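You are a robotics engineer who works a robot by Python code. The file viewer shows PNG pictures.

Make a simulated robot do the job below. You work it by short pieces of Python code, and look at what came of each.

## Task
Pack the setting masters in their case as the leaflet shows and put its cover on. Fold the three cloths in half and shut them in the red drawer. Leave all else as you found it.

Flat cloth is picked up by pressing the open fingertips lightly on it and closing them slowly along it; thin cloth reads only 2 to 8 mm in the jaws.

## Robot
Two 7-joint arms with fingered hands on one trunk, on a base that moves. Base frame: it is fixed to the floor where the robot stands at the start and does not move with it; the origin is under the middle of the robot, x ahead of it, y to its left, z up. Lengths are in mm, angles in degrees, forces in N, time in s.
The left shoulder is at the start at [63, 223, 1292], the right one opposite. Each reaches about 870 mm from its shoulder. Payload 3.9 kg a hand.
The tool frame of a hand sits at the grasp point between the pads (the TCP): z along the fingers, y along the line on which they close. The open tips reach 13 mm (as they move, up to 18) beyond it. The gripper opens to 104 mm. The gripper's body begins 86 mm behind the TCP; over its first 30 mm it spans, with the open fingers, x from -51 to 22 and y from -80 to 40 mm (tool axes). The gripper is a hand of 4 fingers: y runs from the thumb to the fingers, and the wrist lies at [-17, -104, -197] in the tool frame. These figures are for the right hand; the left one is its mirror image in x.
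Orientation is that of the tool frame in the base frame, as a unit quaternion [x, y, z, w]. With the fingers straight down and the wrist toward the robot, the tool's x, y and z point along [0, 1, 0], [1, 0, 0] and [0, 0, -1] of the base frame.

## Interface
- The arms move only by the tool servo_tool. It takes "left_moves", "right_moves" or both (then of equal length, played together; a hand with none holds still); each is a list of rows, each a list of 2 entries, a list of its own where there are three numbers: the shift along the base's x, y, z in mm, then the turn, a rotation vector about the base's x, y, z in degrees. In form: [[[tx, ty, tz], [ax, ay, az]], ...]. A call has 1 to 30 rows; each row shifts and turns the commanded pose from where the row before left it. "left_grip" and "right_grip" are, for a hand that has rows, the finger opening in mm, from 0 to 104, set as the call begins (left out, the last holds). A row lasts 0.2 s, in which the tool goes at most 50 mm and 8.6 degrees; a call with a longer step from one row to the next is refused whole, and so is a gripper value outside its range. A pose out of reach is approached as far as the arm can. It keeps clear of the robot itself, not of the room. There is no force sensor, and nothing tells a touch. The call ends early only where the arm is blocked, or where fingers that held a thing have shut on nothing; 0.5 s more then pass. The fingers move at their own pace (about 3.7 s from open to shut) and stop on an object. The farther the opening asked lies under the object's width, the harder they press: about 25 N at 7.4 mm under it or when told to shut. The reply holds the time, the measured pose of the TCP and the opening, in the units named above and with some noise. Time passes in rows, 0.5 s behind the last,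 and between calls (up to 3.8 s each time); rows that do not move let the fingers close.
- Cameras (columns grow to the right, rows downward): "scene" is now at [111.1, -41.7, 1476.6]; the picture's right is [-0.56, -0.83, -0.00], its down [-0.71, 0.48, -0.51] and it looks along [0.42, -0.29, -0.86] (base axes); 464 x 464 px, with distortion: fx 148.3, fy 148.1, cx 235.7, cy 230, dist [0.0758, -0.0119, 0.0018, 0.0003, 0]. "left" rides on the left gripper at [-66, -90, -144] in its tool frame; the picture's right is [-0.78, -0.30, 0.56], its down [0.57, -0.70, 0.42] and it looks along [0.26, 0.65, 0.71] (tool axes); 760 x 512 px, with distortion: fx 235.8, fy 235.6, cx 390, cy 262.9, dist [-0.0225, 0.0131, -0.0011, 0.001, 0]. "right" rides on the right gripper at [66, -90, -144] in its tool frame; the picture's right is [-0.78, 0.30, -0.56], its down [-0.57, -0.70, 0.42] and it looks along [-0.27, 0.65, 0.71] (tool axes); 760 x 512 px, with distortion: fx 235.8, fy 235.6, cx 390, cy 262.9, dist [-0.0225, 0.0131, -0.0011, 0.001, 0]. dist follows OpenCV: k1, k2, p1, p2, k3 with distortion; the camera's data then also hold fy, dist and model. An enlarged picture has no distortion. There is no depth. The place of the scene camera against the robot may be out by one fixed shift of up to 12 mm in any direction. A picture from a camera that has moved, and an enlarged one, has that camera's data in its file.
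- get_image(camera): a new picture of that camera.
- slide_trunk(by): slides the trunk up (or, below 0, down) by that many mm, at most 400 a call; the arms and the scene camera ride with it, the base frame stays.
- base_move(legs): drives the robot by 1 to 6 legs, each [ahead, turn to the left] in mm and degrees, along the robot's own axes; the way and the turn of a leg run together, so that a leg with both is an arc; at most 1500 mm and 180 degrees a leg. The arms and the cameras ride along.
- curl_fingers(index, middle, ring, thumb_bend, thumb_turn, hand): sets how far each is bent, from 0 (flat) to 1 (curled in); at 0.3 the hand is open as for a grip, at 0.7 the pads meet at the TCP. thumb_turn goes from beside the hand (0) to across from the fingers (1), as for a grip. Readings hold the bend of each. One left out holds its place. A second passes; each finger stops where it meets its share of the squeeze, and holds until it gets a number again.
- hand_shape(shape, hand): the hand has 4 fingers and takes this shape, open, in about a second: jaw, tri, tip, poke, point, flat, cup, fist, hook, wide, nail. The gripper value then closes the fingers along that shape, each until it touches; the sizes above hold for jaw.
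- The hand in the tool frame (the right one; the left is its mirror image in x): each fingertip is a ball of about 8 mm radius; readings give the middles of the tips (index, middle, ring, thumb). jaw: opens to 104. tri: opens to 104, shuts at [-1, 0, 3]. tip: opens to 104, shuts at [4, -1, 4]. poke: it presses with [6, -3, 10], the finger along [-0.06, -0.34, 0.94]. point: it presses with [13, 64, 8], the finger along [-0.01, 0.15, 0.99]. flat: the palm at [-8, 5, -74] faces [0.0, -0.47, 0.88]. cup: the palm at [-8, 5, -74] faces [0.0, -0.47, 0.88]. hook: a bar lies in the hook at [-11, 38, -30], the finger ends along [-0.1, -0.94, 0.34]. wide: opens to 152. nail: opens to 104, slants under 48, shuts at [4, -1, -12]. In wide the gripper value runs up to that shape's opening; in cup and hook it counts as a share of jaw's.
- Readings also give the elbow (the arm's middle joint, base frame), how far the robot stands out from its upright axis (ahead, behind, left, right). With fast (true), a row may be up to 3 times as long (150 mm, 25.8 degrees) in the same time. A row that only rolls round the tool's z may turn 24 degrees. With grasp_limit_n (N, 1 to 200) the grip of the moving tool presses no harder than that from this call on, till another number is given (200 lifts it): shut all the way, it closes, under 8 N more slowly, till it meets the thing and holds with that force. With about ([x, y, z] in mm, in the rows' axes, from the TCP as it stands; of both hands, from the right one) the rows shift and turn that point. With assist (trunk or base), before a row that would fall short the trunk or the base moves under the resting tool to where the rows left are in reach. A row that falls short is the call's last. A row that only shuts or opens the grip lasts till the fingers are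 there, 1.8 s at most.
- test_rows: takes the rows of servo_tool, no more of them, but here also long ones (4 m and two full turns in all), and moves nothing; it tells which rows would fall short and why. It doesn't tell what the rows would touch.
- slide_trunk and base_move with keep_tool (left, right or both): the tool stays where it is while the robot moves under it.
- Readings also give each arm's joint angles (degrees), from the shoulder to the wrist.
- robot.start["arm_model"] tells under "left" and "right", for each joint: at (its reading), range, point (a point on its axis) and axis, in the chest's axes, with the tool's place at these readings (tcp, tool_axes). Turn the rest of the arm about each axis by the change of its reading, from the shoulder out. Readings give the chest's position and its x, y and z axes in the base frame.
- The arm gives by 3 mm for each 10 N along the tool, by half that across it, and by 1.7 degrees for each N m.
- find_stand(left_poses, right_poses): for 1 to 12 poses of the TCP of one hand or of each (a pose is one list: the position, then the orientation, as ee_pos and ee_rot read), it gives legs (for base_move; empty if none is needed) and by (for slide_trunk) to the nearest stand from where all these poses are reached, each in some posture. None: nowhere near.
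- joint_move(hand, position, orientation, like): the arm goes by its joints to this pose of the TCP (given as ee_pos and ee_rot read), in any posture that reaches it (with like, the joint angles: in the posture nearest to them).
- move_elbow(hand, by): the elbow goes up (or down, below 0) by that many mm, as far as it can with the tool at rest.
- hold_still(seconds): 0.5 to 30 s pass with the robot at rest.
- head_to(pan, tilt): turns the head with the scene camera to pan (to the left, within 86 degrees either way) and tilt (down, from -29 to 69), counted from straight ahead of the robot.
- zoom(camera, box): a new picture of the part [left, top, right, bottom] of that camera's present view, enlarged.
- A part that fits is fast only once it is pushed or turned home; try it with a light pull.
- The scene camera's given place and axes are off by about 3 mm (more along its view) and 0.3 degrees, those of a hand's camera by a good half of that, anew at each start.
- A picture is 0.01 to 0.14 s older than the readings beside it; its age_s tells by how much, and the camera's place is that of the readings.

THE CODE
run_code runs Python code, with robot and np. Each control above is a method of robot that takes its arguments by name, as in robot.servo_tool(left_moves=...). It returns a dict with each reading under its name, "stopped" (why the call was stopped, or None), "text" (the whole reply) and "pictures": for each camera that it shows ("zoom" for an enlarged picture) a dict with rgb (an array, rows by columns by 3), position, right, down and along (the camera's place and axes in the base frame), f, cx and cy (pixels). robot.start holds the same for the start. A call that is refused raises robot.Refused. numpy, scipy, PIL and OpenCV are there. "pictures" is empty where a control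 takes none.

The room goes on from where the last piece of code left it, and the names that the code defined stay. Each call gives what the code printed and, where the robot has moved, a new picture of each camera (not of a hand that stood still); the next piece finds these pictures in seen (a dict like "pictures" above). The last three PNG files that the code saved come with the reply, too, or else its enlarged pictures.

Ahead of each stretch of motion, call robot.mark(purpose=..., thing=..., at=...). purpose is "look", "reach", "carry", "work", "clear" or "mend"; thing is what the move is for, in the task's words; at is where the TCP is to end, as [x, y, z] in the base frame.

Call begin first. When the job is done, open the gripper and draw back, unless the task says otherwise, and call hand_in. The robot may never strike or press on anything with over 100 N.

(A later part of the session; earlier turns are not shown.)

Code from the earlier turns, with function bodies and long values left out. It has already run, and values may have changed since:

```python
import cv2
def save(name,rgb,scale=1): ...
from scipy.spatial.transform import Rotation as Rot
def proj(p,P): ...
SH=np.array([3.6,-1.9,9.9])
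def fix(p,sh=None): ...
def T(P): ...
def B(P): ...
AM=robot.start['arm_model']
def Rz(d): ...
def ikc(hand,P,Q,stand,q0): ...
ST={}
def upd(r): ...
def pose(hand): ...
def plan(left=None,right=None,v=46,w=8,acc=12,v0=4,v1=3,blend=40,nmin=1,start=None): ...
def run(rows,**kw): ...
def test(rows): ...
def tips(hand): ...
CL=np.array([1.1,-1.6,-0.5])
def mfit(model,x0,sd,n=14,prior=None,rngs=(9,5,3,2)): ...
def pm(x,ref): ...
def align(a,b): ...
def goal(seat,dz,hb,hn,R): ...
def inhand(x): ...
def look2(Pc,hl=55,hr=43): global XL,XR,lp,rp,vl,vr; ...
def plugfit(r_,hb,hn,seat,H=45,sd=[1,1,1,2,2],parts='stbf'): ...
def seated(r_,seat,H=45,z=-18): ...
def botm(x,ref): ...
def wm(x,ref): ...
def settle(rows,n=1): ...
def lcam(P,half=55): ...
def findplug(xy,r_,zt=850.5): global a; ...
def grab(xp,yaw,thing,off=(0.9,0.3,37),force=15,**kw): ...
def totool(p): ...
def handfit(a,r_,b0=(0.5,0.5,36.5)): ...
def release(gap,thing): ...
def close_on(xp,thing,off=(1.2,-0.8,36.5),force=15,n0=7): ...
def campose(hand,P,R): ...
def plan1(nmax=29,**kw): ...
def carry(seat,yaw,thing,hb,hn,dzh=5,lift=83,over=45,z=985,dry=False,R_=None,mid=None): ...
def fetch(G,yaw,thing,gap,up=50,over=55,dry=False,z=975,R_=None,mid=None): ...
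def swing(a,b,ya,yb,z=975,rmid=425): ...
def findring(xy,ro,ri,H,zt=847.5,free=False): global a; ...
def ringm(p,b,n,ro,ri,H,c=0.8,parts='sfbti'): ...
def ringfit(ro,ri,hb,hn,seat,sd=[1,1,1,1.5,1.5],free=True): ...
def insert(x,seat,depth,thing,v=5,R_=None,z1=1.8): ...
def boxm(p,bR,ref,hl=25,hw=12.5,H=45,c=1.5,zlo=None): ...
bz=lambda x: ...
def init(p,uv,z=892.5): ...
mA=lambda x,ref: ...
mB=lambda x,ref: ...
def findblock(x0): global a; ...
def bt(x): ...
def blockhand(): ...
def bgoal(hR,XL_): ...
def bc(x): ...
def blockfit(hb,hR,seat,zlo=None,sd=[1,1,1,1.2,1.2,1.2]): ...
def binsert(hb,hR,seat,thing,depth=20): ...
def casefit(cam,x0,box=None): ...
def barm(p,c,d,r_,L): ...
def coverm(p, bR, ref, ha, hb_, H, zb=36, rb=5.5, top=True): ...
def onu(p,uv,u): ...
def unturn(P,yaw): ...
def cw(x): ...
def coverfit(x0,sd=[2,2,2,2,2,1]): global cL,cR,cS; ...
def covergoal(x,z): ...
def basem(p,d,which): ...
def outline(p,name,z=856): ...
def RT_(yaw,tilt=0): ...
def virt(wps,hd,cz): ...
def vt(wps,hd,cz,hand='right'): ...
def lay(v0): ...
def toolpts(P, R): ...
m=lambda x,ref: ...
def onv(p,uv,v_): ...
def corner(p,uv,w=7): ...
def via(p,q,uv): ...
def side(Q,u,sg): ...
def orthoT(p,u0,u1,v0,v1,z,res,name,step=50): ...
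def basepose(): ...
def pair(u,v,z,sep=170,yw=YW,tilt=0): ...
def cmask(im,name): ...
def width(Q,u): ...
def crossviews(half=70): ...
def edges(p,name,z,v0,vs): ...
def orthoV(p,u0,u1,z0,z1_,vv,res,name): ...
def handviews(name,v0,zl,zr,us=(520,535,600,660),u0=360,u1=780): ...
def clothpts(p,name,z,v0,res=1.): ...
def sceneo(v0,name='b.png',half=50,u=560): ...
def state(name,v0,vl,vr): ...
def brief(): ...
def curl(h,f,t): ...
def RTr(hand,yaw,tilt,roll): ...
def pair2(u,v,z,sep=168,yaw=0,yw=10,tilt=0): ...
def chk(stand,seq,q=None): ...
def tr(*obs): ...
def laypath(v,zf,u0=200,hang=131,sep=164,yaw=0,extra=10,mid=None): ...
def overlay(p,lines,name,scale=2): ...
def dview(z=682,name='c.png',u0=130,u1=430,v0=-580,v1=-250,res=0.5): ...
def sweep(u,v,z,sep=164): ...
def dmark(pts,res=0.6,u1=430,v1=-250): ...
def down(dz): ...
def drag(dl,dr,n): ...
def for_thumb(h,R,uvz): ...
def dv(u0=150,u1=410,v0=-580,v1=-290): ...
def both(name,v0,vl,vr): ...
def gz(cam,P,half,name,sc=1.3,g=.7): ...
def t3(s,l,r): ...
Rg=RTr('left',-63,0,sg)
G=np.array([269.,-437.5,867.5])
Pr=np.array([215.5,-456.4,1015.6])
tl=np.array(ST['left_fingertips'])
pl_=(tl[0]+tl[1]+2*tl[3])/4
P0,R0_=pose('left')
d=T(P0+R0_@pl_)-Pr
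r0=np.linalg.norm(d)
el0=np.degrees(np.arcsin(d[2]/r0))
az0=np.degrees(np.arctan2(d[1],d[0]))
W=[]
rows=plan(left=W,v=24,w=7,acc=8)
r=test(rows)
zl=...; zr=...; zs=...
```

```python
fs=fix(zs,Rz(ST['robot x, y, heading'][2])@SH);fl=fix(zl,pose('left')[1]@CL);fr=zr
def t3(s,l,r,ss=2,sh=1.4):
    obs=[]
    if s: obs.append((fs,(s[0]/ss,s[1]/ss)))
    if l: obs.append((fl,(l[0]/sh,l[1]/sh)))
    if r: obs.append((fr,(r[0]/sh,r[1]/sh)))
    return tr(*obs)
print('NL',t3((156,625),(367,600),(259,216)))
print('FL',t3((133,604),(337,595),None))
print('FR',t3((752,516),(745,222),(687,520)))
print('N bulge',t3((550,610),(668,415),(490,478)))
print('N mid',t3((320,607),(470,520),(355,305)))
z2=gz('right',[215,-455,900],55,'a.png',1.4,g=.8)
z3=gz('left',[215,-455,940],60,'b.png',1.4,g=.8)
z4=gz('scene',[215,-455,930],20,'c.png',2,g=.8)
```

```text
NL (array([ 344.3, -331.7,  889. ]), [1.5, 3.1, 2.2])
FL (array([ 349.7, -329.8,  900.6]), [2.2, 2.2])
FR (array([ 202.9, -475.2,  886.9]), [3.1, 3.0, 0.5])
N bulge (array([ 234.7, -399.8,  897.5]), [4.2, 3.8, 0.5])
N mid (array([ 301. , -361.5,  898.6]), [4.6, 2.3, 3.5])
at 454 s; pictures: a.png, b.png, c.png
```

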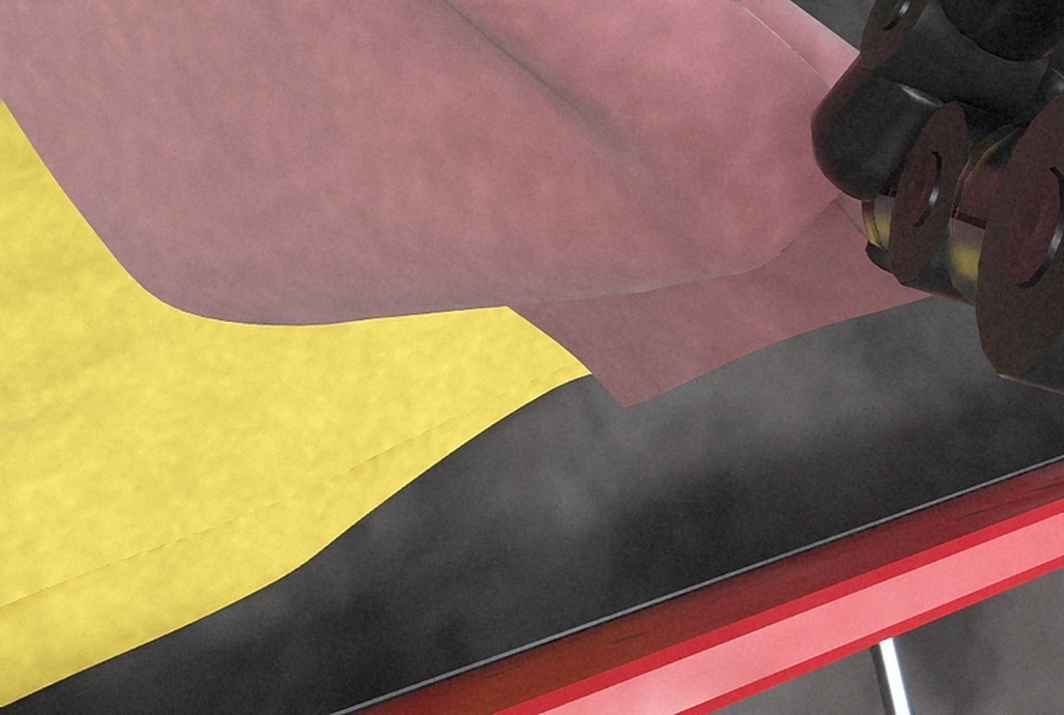

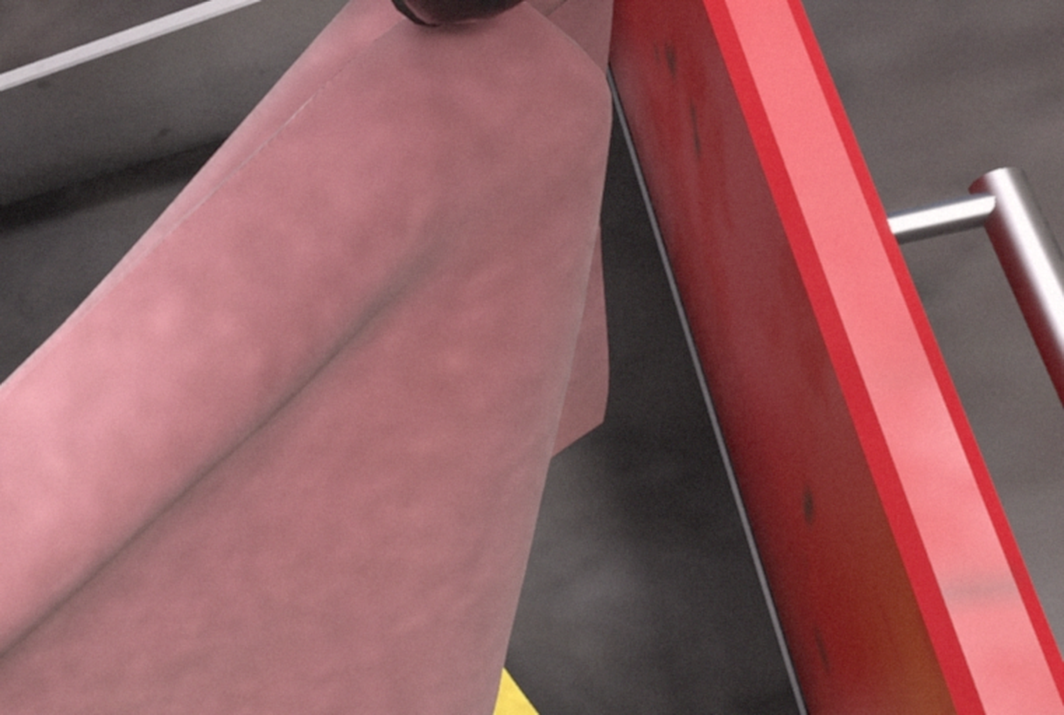

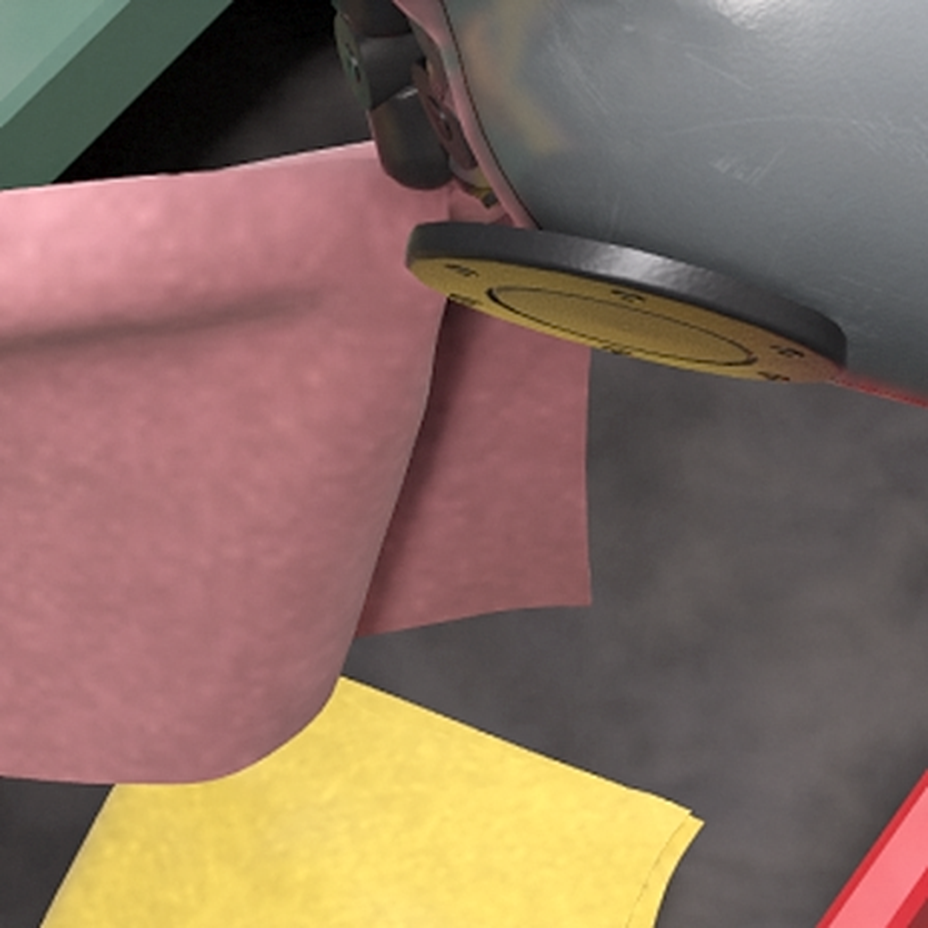

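```python
def hit(p,xy,z):
    d=np.array(p['right'])*(xy[0]-p['cx'])/p['f']+np.array(p['down'])*(xy[1]-p['cy'])/p['f']+np.array(p['along']);o=np.array(p['position']);return T(o+d*(z-o[2])/d[2])
ax=np.array([-.70,-.714]);nx=np.array([-.714,.70]);O=np.array([347,-331.])
def an(P): return np.round([(P[:2]-O)@ax,(P[:2]-O)@nx,P[2]],0)
for xy in[(259,216),(300,262),(355,305),(420,395),(470,462),(500,481),(540,486),(640,477),(690,468),(750,458),(775,430)]:
    print('right',xy,an(hit(fr,np.array(xy)/1.4,894)))
for xy in[(156,625),(320,607),(480,615),(545,613),(590,585),(612,550),(622,533),(690,520),(752,516)]:
    print('scene',xy,an(hit(fs,np.array(xy)/2,894)))
for xy in[(367,600),(470,520),(600,452),(668,415),(690,370)]:
    print('left',xy,an(hit(fl,np.array(xy)/1.4,894)))
print('pinch',an(Pr),[an(t) for t in T(tips('right'))],[an(t) for t in T(tips('left'))])
print('cams',an(T(fs['position'])),an(T(fl['position'])),an(T(fr['position'])))
z2=gz('right',[215,-456,1010],30,'a.png',1.4,g=.55)
z3=gz('left',[215,-456,1010],30,'b.png',1.4,g=.55)
```

```text
right (259, 216) [  5.   1. 894.]
right (300, 262) [ 26.   6. 894.]
right (355, 305) [ 50.   8. 894.]
right (420, 395) [ 89.  21. 894.]
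right (470, 462) [118.  30. 894.]
right (500, 481) [131.  30. 894.]
right (540, 486) [144.  24. 894.]
right (640, 477) [174.   0. 894.]
right (690, 468) [191. -15. 894.]
right (750, 458) [213. -35. 894.]
right (775, 430) [218. -54. 894.]
scene (156, 625) [  5.   5. 894.]
scene (320, 607) [ 58.  10. 894.]
scene (480, 615) [109.  24. 894.]
scene (545, 613) [130.  28. 894.]
scene (590, 585) [146.  21. 894.]
scene (612, 550) [156.   8. 894.]
scene (622, 533) [161.   2. 894.]
scene (690, 520) [184.   1. 894.]
scene (752, 516) [205.   4. 894.]
left (367, 600) [  1.   5. 894.]
left (470, 520) [ 52.  11. 894.]
left (600, 452) [101.  26. 894.]
left (668, 415) [125.  33. 894.]
left (690, 370) [142.  28. 894.]
pinch [ 182.    6. 1016.] [array([ 176.,    5., 1021.]), array([ 193.,   -7., 1017.]), array([ 212.,   -2., 1021.]), array([ 187.,    7., 1022.])] [array([  39.,  -14., 1003.]), array([  21.,  -17., 1001.]), array([   3.,  -21., 1007.]), array([  28.,   -2., 1004.])]
cams [ 119.  388. 1418.] [  69.   92. 1151.] [ 123.   93. 1166.]
at 454 s; pictures: a.png, b.png
```

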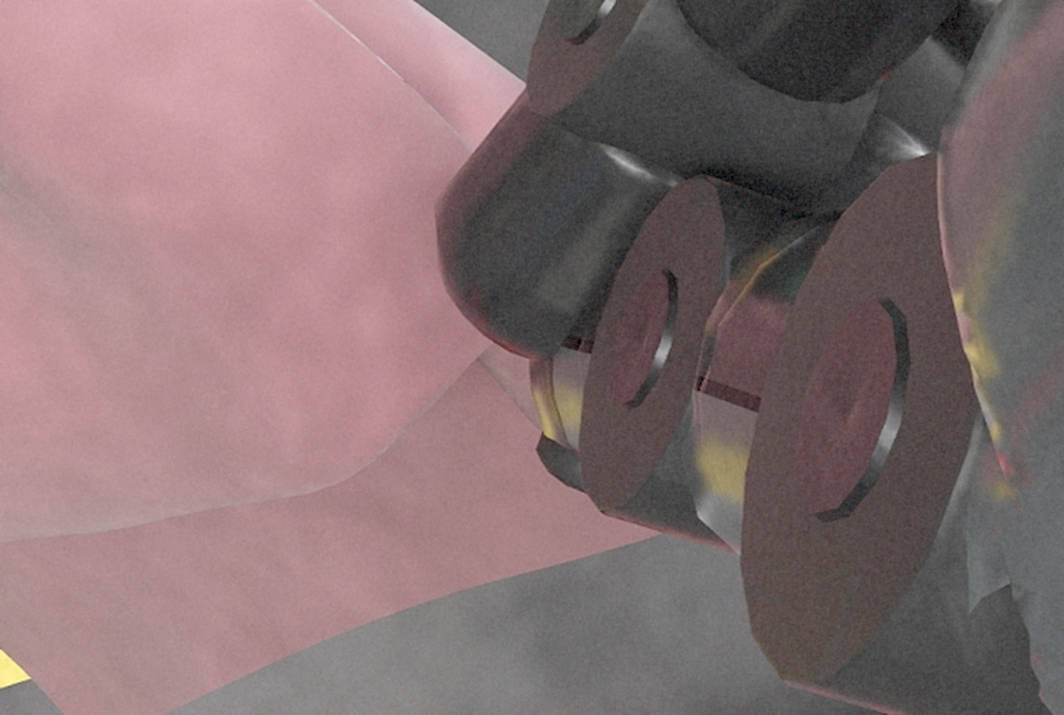

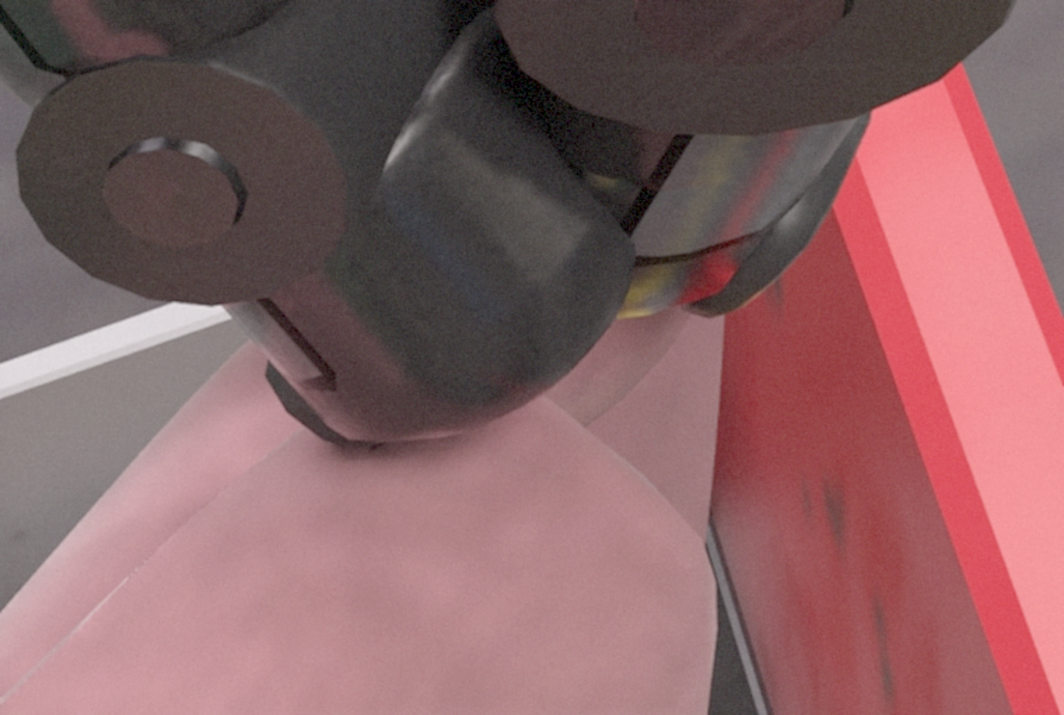

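```python
pr=robot.get_image(camera='right')['pictures']['right']
P0,R0_=pose('right');img=pr['rgb'].copy()
def fa(a,n,z): return B([*(O+a*ax+n*nx),z])
pts=np.array([fa(131,30,894),fa(156,8,894),fa(161,-3,890),fa(205,0,887),fa(170,5,960)])
piv=B(Pr)+[0,0,4]
for col,Rd in(((255,0,0),np.eye(3)),((0,255,0),Rz(35)),((0,255,255),Rz(50)),((0,0,255),Rot.from_rotvec(np.radians(30)*R0_[:,1]).as_matrix())):
    q=dict(pr);q['position']=piv+Rd@(np.array(pr['position'])-piv)
    for k in('right','down','along'): q[k]=Rd@np.array(pr[k])
    uv=proj(q,pts);print(col,an(T(q['position'])))
    cv2.polylines(img,[uv[:4].round().astype(np.int32)],False,col,1);cv2.line(img,tuple(uv[1].round().astype(int).tolist()),tuple(uv[4].round().astype(int).tolist()),col,1)
save('a.png',img[200:450,230:520],3.5)
```

```text
(255, 0, 0) [ 123.   93. 1166.]
(0, 255, 0) [ 184.  111. 1166.]
(0, 255, 255) [ 211.  107. 1166.]
(0, 0, 255) [ 205.   87. 1179.]
at 454 s; pictures: a.png
```

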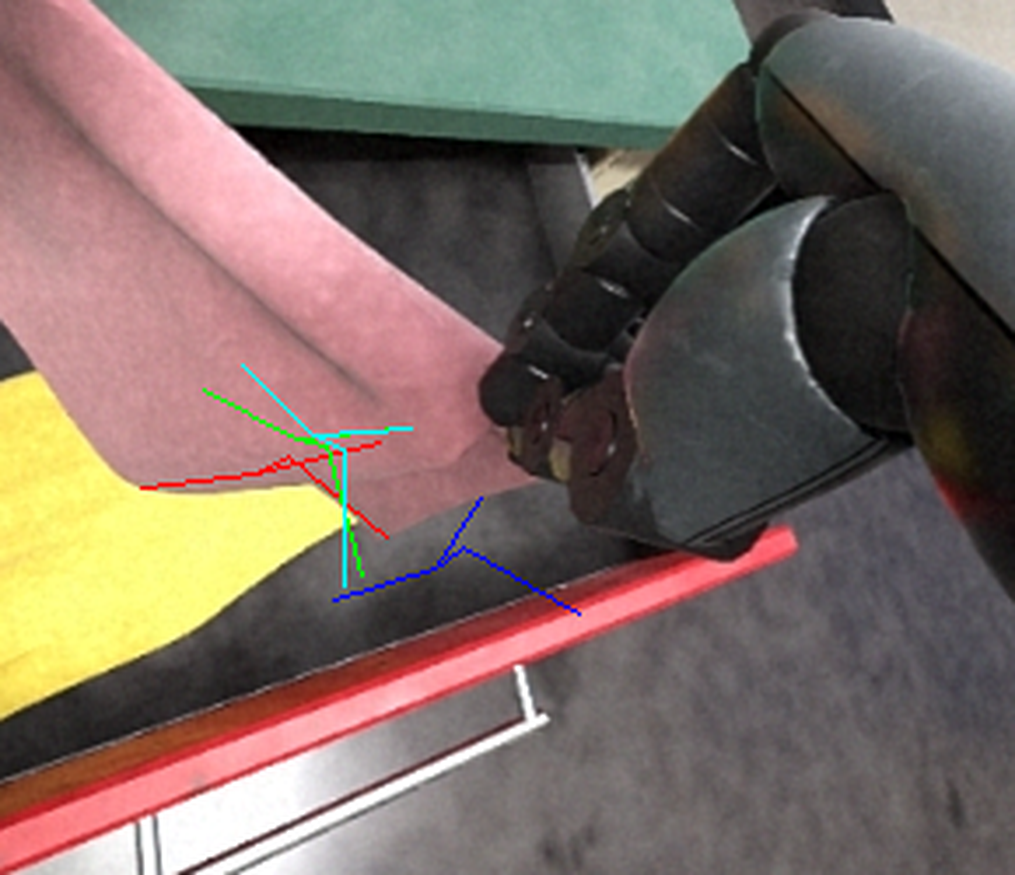

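```python
P0,R0_=pose('right');Rd=Rz(42);P1=piv+Rd@(P0-piv)
rows=plan(right=[(P1,Rd@R0_)],w=7)
robot.mark(purpose='look',thing='pink cloth',at=P1.round().tolist())
run(rows);brief()
zr=gz('right',[220,-440,925],90,'a.png',1.4,g=.8)
zs=gz('scene',[260,-420,930],32,'b.png',2,g=.9)
zl=gz('left',[260,-420,930],120,'c.png',1.4,g=.8)
```

```text
t 455.9 left [ 334.1 -361.3 1006.2] tilt -0.03 gap 0.0 tips [[329.5, -368.9, 1002.6], [344.6, -357.5, 1001.1], [329.1, -352.2, 1003.2]]
t 455.9 right [ 222.3 -457.3 1022.6] tilt -0.31 gap 0.0 tips [[216.7, -451.1, 1021.6], [228.2, -468.1, 1017.3], [214.9, -461.9, 1021.8]]
at 456 s; pictures: scene, right, a.png, b.png, c.png
```

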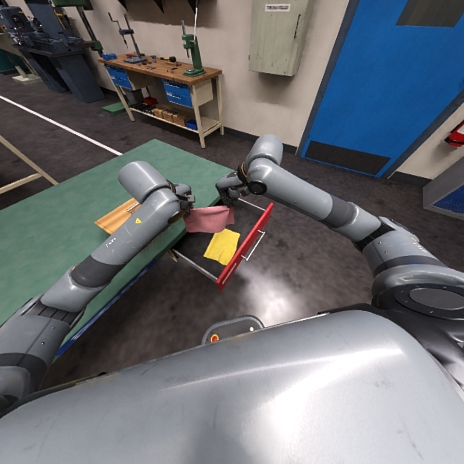

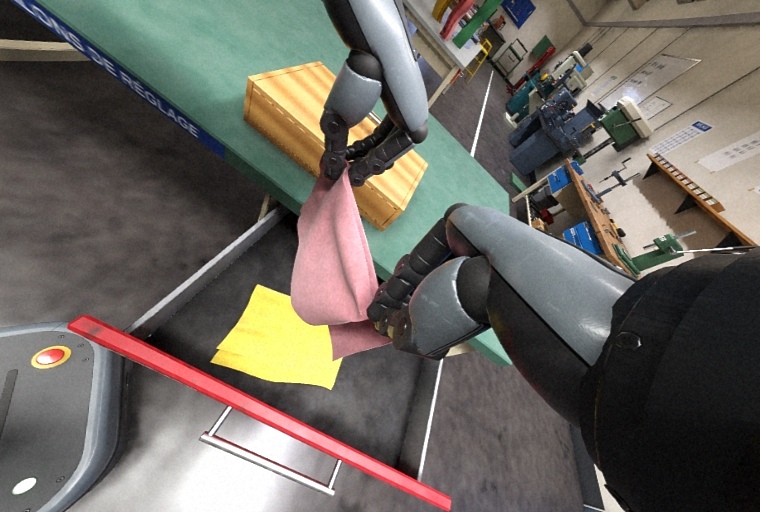

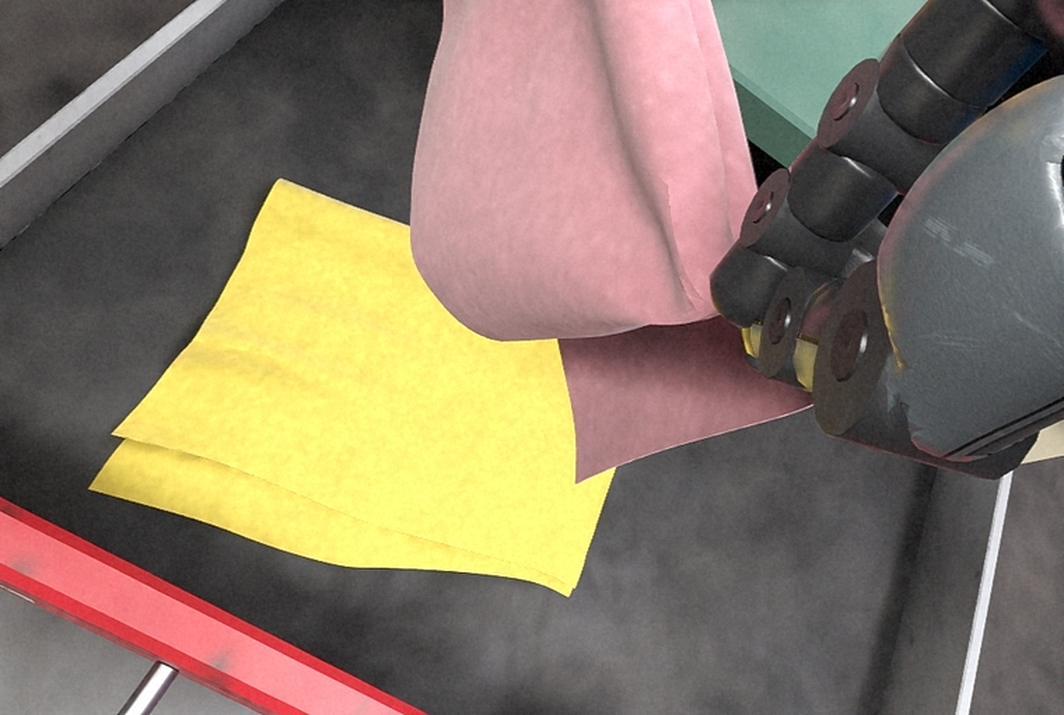

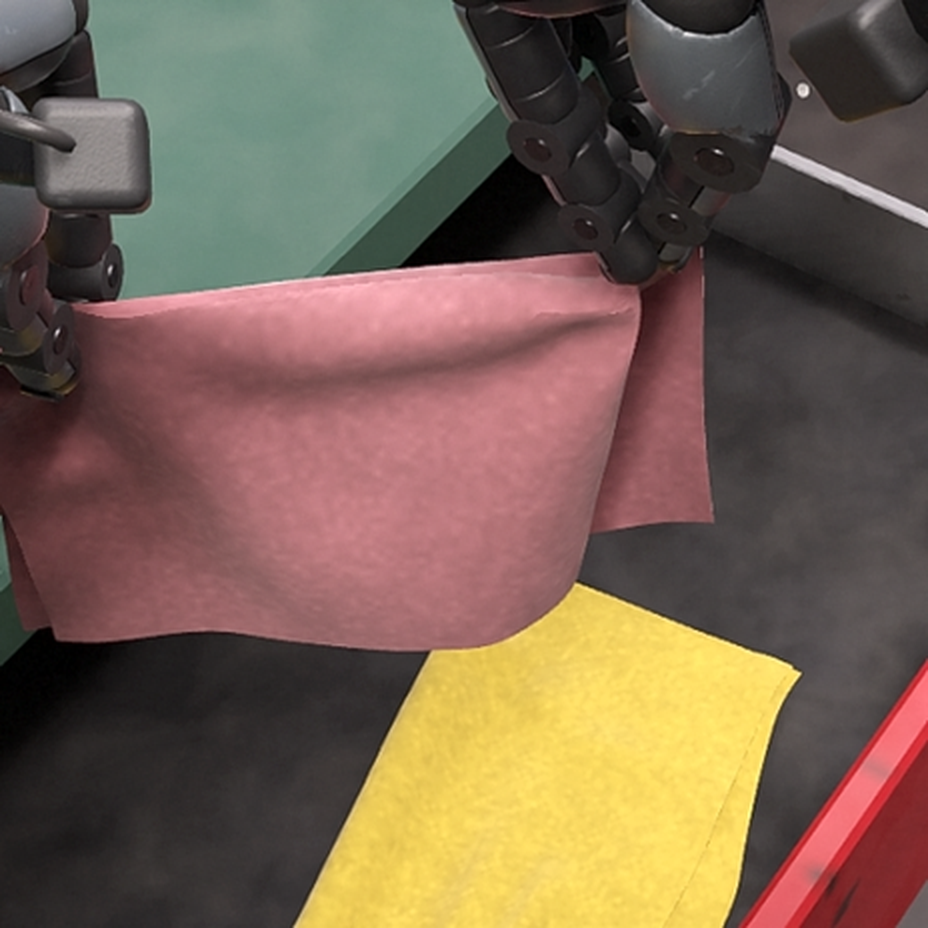

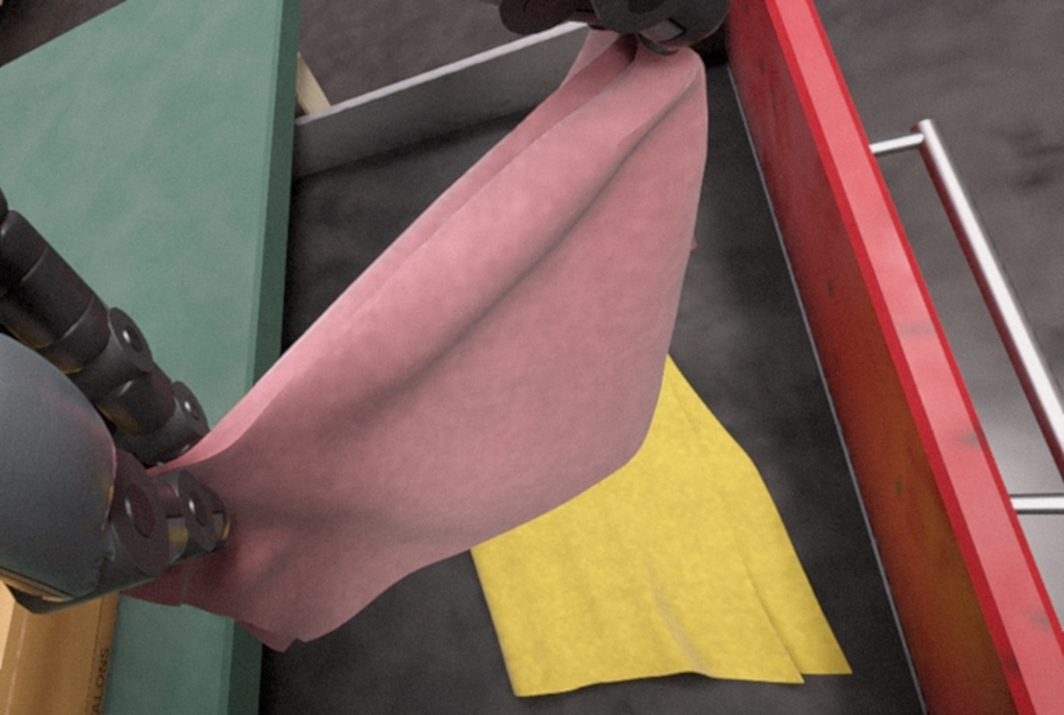

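```python
print(ST["right joints allow a turn about the tool's z of"],ST['right_joint angles'])
P0,R0_=pose('right');pr_=R0_.T@(piv-P0);print(pr_)
def duo(c,phi,rho,rR,lam,rL,sep=154,dz=15,tilt=0):
    a=Rz(phi)@np.array([0,1.,0]);f=B(Rz(phi)@np.array([1.,0,0]));c=np.array(c,float)
    Rr=Rot.from_rotvec(np.radians(rR)*f).as_matrix()@RT_(phi+rho,tilt);Rl=Rot.from_rotvec(-np.radians(rL)*f).as_matrix()@RT_(phi+lam,tilt)
    return (B(c+a*sep/2-[0,0,dz/2])-Rl@pl_,Rl),(B(c-a*sep/2+[0,0,dz/2])-Rr@pr_,Rr)
def segd(p,a,b): t=np.clip((p-a)@(b-a)/((b-a)@(b-a)),0,1);return np.linalg.norm(p-a-t*(b-a))
def clear(L_,R_):
    m=np.array([-1,1,1]);out=[]
    cam=np.array([66,-90,-144.]);caps=[([-15,-20,-95],[-17,-60,-170],45),([-17,-60,-170],[-17,-104,-197],50),([15,-80,-160],cam,16),([-12,30,-90],[-12,10,0],35),([0,-60,-90],[0,-9,0],22)]
    for (A,ma),(B_,mb) in(((L_,m),(R_,1)),((R_,1),(L_,m))):
        c=A[0]+A[1]@(cam*ma);out.append(min(segd(c,B_[0]+B_[1]@(np.array(a)*mb),B_[0]+B_[1]@(np.array(b)*mb))-r-18 for a,b,r in caps))
    return np.round(out)
print('now',clear(pose('left'),pose('right')))
cur=(T(piv)+T(pose('left')[0]+pose('left')[1]@pl_))/2;print(cur)
for s in[(-50,10,0,-10,0),(-30,-10,12,-5,5),(-15,-35,22,0,10),(0,-55,25,0,12),(10,-70,25,0,12),(0,-55,15,0,15),(0,-55,25,10,0)]:
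    L_,R_=duo([255,-420,1010],*s);bx,by,bh=ST['robot x, y, heading'];st=(bx,by,bh,ST['chest position'][2])
    el,ql,_=ikc('left',*L_,st,ST['left_joint angles']);er,qr,_=ikc('right',*R_,st,ST['right_joint angles'])
    print(s,clear(L_,R_),T(R_[1][:,2]).round(2),round(el,1),ql.round(),round(er,1),qr.round())
```

```text
[90.0, -200.0] [37.4, 49.7, -33.1, 127.0, 58.8, -78.1, 18.4]
[ 1.1 -6.8  3. ]
now [94. 94.]
[ 274.4 -407.2 1010.8]
(-50, 10, 0, -10, 0) [22. 22.] [ 0.  0. -1.] 0.0 [ 35.  34. -39. 126.  27. -95.  48.] 0.0 [ 35.  45. -39. 132.  31. -97.  59.]
(-30, -10, 12, -5, 5) [35. 35.] [ 0.1  0.2 -1. ] 0.0 [  33.   30.  -44.  129.   14. -108.   73.] 0.0 [ 32.  44. -31. 127.  39. -88.  57.]
(-15, -35, 22, 0, 10) [65. 65.] [ 0.1  0.4 -0.9] 0.0 [  17.   -3.  -38.  122.  -26. -114.   62.] 0.0 [ 37.  41. -30. 118.  48. -91.  66.]
(0, -55, 25, 0, 12) [89. 97.] [ 0.   0.4 -0.9] 0.0 [  12.  -15.  -40.  117.  -45. -114.   68.] 0.0 [ 46.  39. -34. 109.  54. -97.  70.]
(10, -70, 25, 0, 12) [ 83. 119.] [-0.1  0.4 -0.9] 1.9 [   8.  -22.  -41.  111.  -56. -114.   73.] 0.0 [  53.   37.  -40.  102.   55. -101.   75.]
(0, -55, 15, 0, 15) [63. 81.] [-0.   0.3 -1. ] 0.0 [  12.  -11.  -42.  119.  -42. -114.   72.] 0.0 [ 46.  38. -38. 112.  43. -98.  71.]
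(0, -55, 25, 10, 0) [50. 65.] [ 0.   0.4 -0.9] 33.8 [  11.  -22.  -36.  106.  -57. -114.   66.] 0.0 [ 46.  39. -34. 109.  54. -97.  70.]
at 456 s; pictures: none, as the robot has not moved
```

```python
print(AM['left']['range'],AM['right']['range'])
def chk2(c,s,**k):
    L_,R_=duo(c,*s,**k);bx,by,bh=ST['robot x, y, heading'];st=(bx,by,bh,ST['chest position'][2])
    el,ql,_=ikc('left',*L_,st,ST['left_joint angles']);er,qr,_=ikc('right',*R_,st,ST['right_joint angles'])
    print(c,s,clear(L_,R_),round(el,1),ql.round(),round(er,1),qr.round());return L_,R_
for c in([262,-425,960],[255,-430,920]):
  for s in[(-25,-55,20,-10,12),(-15,-60,20,-10,12),(-10,-60,18,-10,15),(0,-60,18,-15,15)]: chk2(c,s)
W=[chk2([272,-410,1000],(-45,8,10,-10,5)),chk2([266,-418,975],(-32,-25,19,-10,11)),chk2([258,-426,945],(-15,-60,20,-10,12))]
rows=plan(left=[(*w[0],20) for w in W],right=[(*w[1],20) for w in W],v=25,w=8);r=test(rows)
```

```text
[[-66.0, 170.0], [-23.0, 147.0], [-147.0, 147.0], [2.0, 144.0], [-164.0, 164.0], [-115.0, 115.0], [-172.0, 172.0]] [[-66.0, 170.0], [-23.0, 147.0], [-147.0, 147.0], [2.0, 144.0], [-164.0, 164.0], [-115.0, 115.0], [-172.0, 172.0]]
[262, -425, 960] (-25, -55, 20, -10, 12) [ 90. 104.] 0.0 [ 21.  29. -44. 129.   5. -94.  72.] 0.0 [  37.   36.  -38.  116.   34. -104.   94.]
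[262, -425, 960] (-15, -60, 20, -10, 12) [ 87. 109.] 0.0 [  22.   26.  -48.  128.   -2. -102.   81.] 0.0 [  40.   36.  -39.  112.   37. -102.   88.]
[262, -425, 960] (-10, -60, 18, -10, 15) [ 87. 110.] 0.0 [  20.   24.  -49.  128.   -7. -103.   86.] 0.0 [  41.   35.  -40.  110.   36. -100.   83.]
[262, -425, 960] (0, -60, 18, -15, 15) [ 96. 108.] 0.0 [  20.   21.  -53.  127.  -13. -107.   90.] 0.0 [ 43.  35. -40. 107.  39. -96.  73.]
[255, -430, 920] (-25, -55, 20, -10, 12) [ 90. 104.] 0.0 [ 18.  29. -47. 125.   1. -88.  74.] 0.0 [  31.   34.  -38.  114.   28. -100.   91.]
[255, -430, 920] (-15, -60, 20, -10, 12) [ 87. 109.] 0.0 [ 19.  26. -51. 124.  -6. -96.  83.] 0.0 [ 35.  34. -39. 110.  32. -98.  85.]
[255, -430, 920] (-10, -60, 18, -10, 15) [ 87. 110.] 0.0 [ 17.  25. -53. 124. -10. -97.  89.] 0.0 [ 36.  34. -40. 109.  31. -96.  81.]
[255, -430, 920] (0, -60, 18, -15, 15) [ 96. 108.] 0.0 [  18.   22.  -56.  123.  -15. -102.   93.] 0.0 [ 38.  34. -40. 105.  35. -92.  71.]
[272, -410, 1000] (-45, 8, 10, -10, 5) [58. 58.] 0.0 [ 28.  36. -35. 128.  25. -92.  50.] 0.0 [ 30.  42. -34. 130.  32. -87.  56.]
[266, -418, 975] (-32, -25, 19, -10, 11) [74. 74.] 0.0 [ 22.  32. -39. 130.  12. -92.  64.] 0.0 [ 29.  38. -33. 123.  32. -91.  73.]
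[258, -426, 945] (-15, -60, 20, -10, 12) [ 87. 109.] 0.0 [  21.   26.  -49.  127.   -4. -100.   82.] 0.0 [  38.   35.  -39.  111.   35. -100.   87.]
12 rows: every row is in reach
left fingertips at the last pose, as now bent (base frame): [[330.0, -317.0, 940.0], [334.0, -300.0, 936.0], [338.0, -282.0, 937.0], [319.0, -306.0, 939.0]]
right fingertips at the last pose, as now bent (base frame): [[313.0, -460.0, 955.0], [301.0, -474.0, 945.0], [283.0, -478.0, 948.0], [302.0, -461.0, 954.0]]
at 456 s; pictures: scene
```

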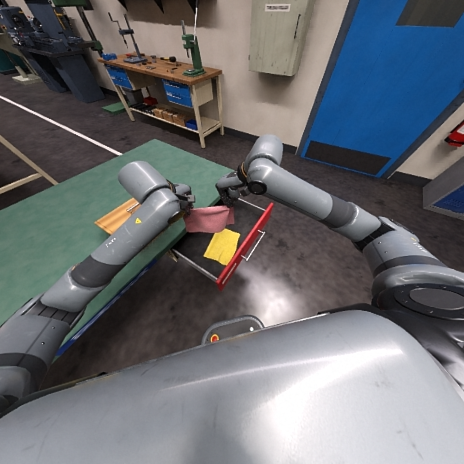

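```python
W=[chk2([272,-410,1000],(-45,8,8,-10,4)),chk2([266,-418,975],(-32,-25,14,-10,8)),chk2([258,-426,945],(-15,-60,13,-10,7))]
rows=plan(left=[(*w[0],20) for w in W],right=[(*w[1],20) for w in W],v=25,w=8);r=test(rows)
if 'every row' in r['text'] and min(clear(*w).min() for w in W)>35:
    robot.mark(purpose='mend',thing='pink cloth',at=W[-1][1][0].round().tolist())
    run(rows);brief()
    zr=gz('right',[255,-430,880],130,'a.png',1.4,g=.8)
    zs=gz('scene',[255,-430,880],32,'b.png',2,g=.9)
    zl=gz('left',[255,-430,880],130,'c.png',1.4,g=.8)
```

```text
[272, -410, 1000] (-45, 8, 8, -10, 4) [50. 50.] 0.0 [ 29.  36. -36. 128.  25. -93.  50.] 0.0 [ 31.  42. -36. 130.  32. -88.  56.]
[266, -418, 975] (-32, -25, 14, -10, 8) [54. 54.] 0.0 [ 24.  32. -41. 129.  12. -95.  64.] 0.0 [ 31.  38. -36. 123.  28. -94.  73.]
[258, -426, 945] (-15, -60, 13, -10, 7) [55. 78.] 0.0 [  25.   26.  -51.  125.   -1. -105.   81.] 0.0 [  39.   34.  -43.  112.   28. -103.   88.]
12 rows: every row is in reach
left fingertips at the last pose, as now bent (base frame): [[330.0, -317.0, 939.0], [334.0, -300.0, 936.0], [338.0, -282.0, 939.0], [319.0, -306.0, 939.0]]
right fingertips at the last pose, as now bent (base frame): [[313.0, -460.0, 955.0], [301.0, -475.0, 947.0], [283.0, -478.0, 950.0], [302.0, -462.0, 954.0]]
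t 459.2 left [ 280.1 -353.5  941.9] tilt 0.88 gap 0.0 tips [[280.5, -362.7, 939.4], [286.3, -345.2, 935.5], [270.7, -349.3, 938.7]]
t 459.2 right [ 238.3 -507.7  953.2] tilt -10.98 gap 0.0 tips [[243.1, -500.8, 953.9], [229.5, -514.6, 945.9], [232.9, -501.2, 952.7]]
at 460 s; pictures: scene, right, left, a.png, b.png, c.png
```

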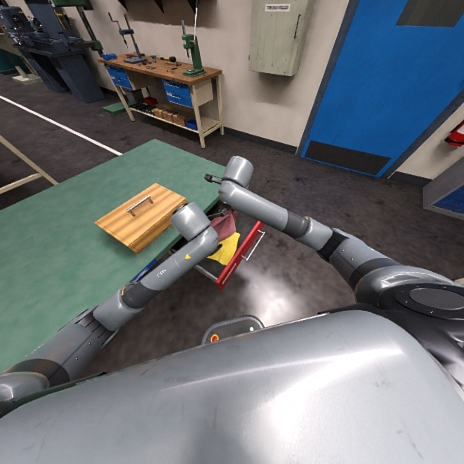

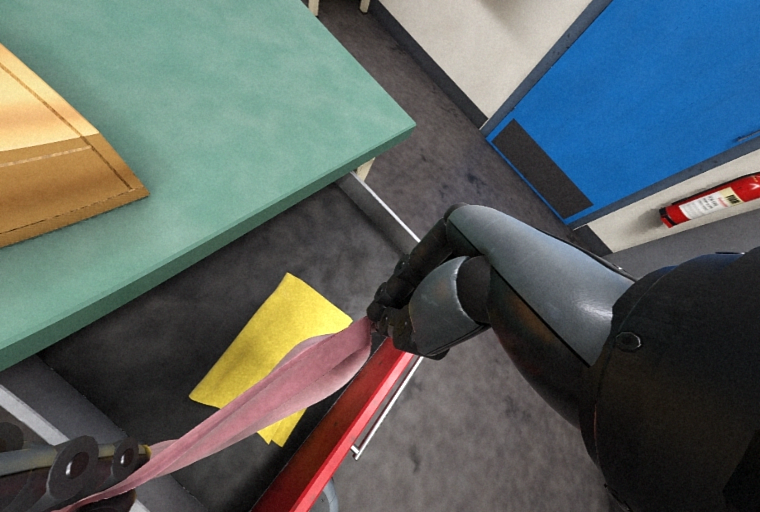

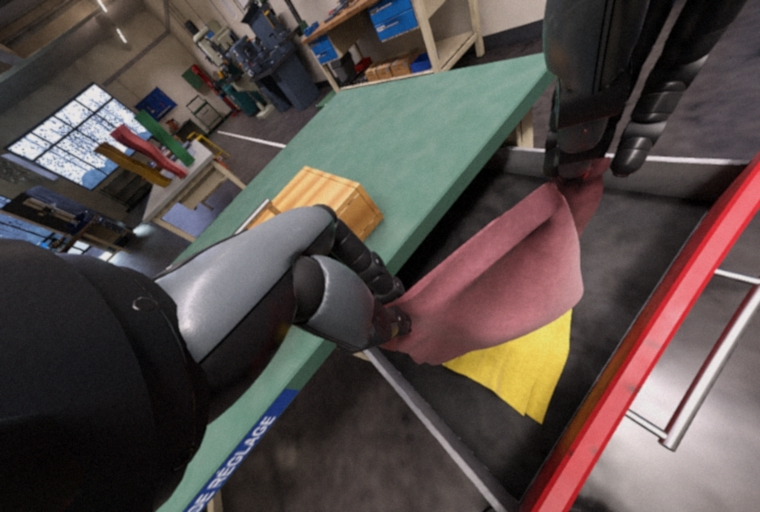

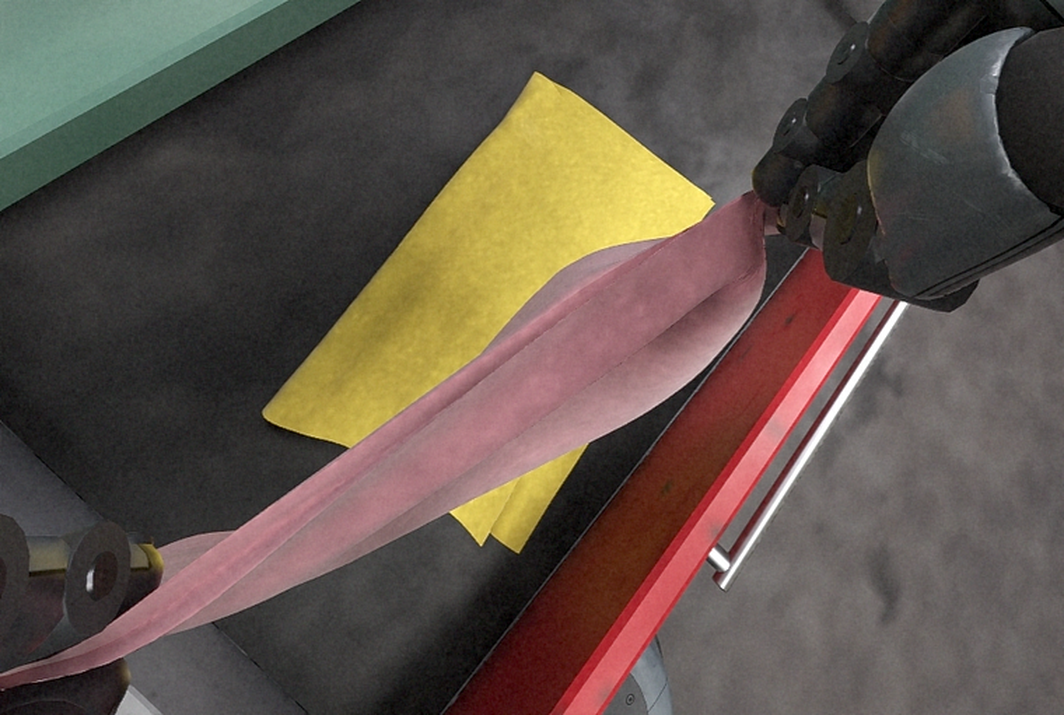

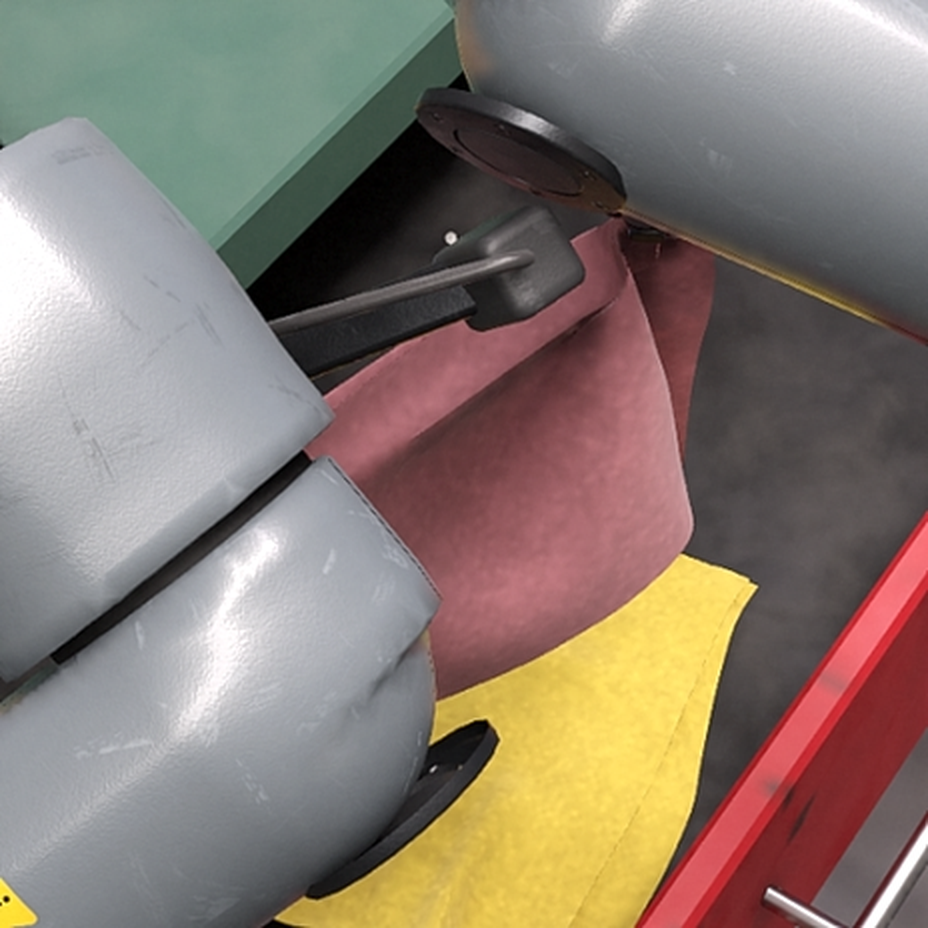

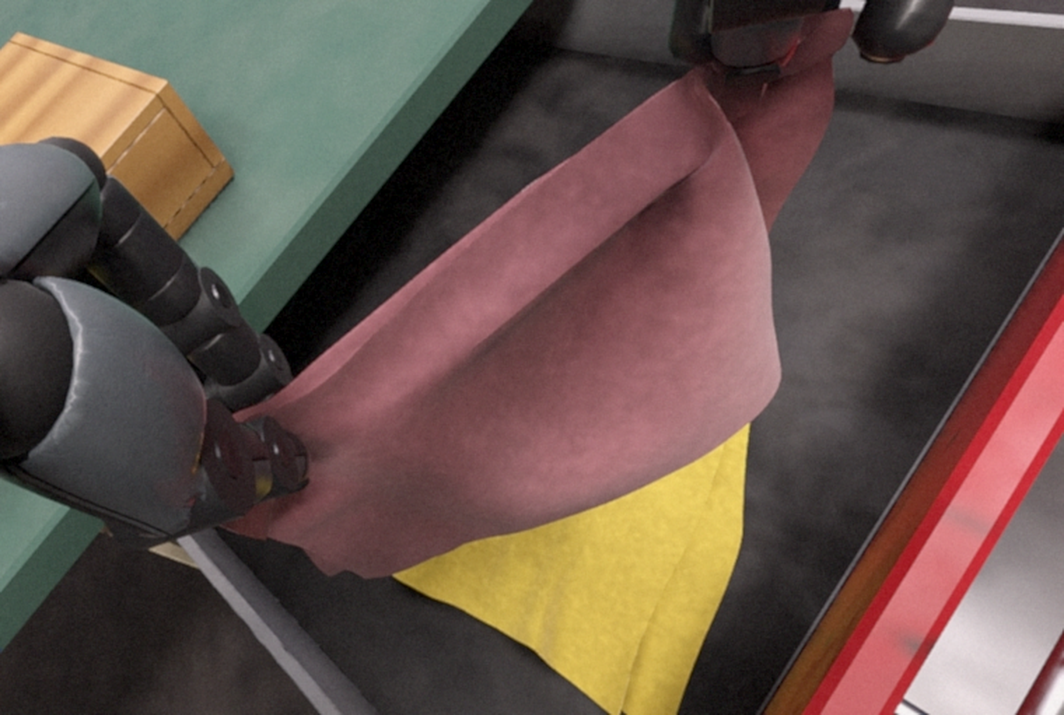

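```python
fs=fix(zs,Rz(ST['robot x, y, heading'][2])@SH);fl=fix(zl,pose('left')[1]@CL);fr=zr
pR=T(pose('right')[0]+pose('right')[1]@pr_);pL=T(pose('left')[0]+pose('left')[1]@pl_);print(pL,pR)
ax=(pR-pL)[:2]/np.linalg.norm((pR-pL)[:2]);nx=np.array([ax[1],-ax[0]]);O=pL[:2]-28*ax;print(ax,nx)
X,e=t3((693,525),(780,385),None);print('bulge tip',X,an(X),e)
for xy in[(482,352),(520,305),(560,270),(610,248),(668,238)]: print('far',an(hit(fr,np.array(xy)/1.4,826)))
for xy in[(455,508),(590,442),(660,403),(720,355),(755,310),(765,270)]: print('near',an(hit(fr,np.array(xy)/1.4,830)))
for xy in[(365,578),(500,532),(650,478),(750,422),(775,398),(780,370)]: print('near L',an(hit(fl,np.array(xy)/1.4,830)))
for xy in[(440,697),(560,642),(650,585),(688,545),(693,520)]: print('near S',an(hit(fs,np.array(xy)/2,830)))
print('cams',an(T(fs['position'])),an(T(fl['position'])),an(T(fr['position'])))
z3=gz('left',pR-[0,0,15],40,'b.png',1.4,g=.55)
z2=gz('right',pR-[0,0,15],40,'a.png',1.4,g=.55)
```

```text
[ 277.3 -351.9  937.6] [ 237.7 -500.4  951.6]
[-0.3 -1. ] [-1.   0.3]
bulge tip [ 195.9 -465.1  864.6] [158.  50. 865.] [3.8, 3.8]
far [ 96.  -6. 826.]
far [114. -14. 826.]
far [132. -17. 826.]
far [152. -15. 826.]
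far [174.  -5. 826.]
near [ 69.  33. 830.]
near [113.  43. 830.]
near [140.  48. 830.]
near [169.  47. 830.]
near [191.  41. 830.]
near [203.  30. 830.]
near L [ 10.   9. 830.]
near L [ 62.  25. 830.]
near L [115.  41. 830.]
near L [152.  45. 830.]
near L [164.  44. 830.]
near L [173.  38. 830.]
near S [ 75.  27. 830.]
near S [117.  37. 830.]
near S [152.  40. 830.]
near S [172.  36. 830.]
near S [180.  30. 830.]
cams [ -98.  334. 1417.] [  59.   96. 1092.] [ 112.  -15. 1118.]
at 460 s; pictures: b.png, a.png
```

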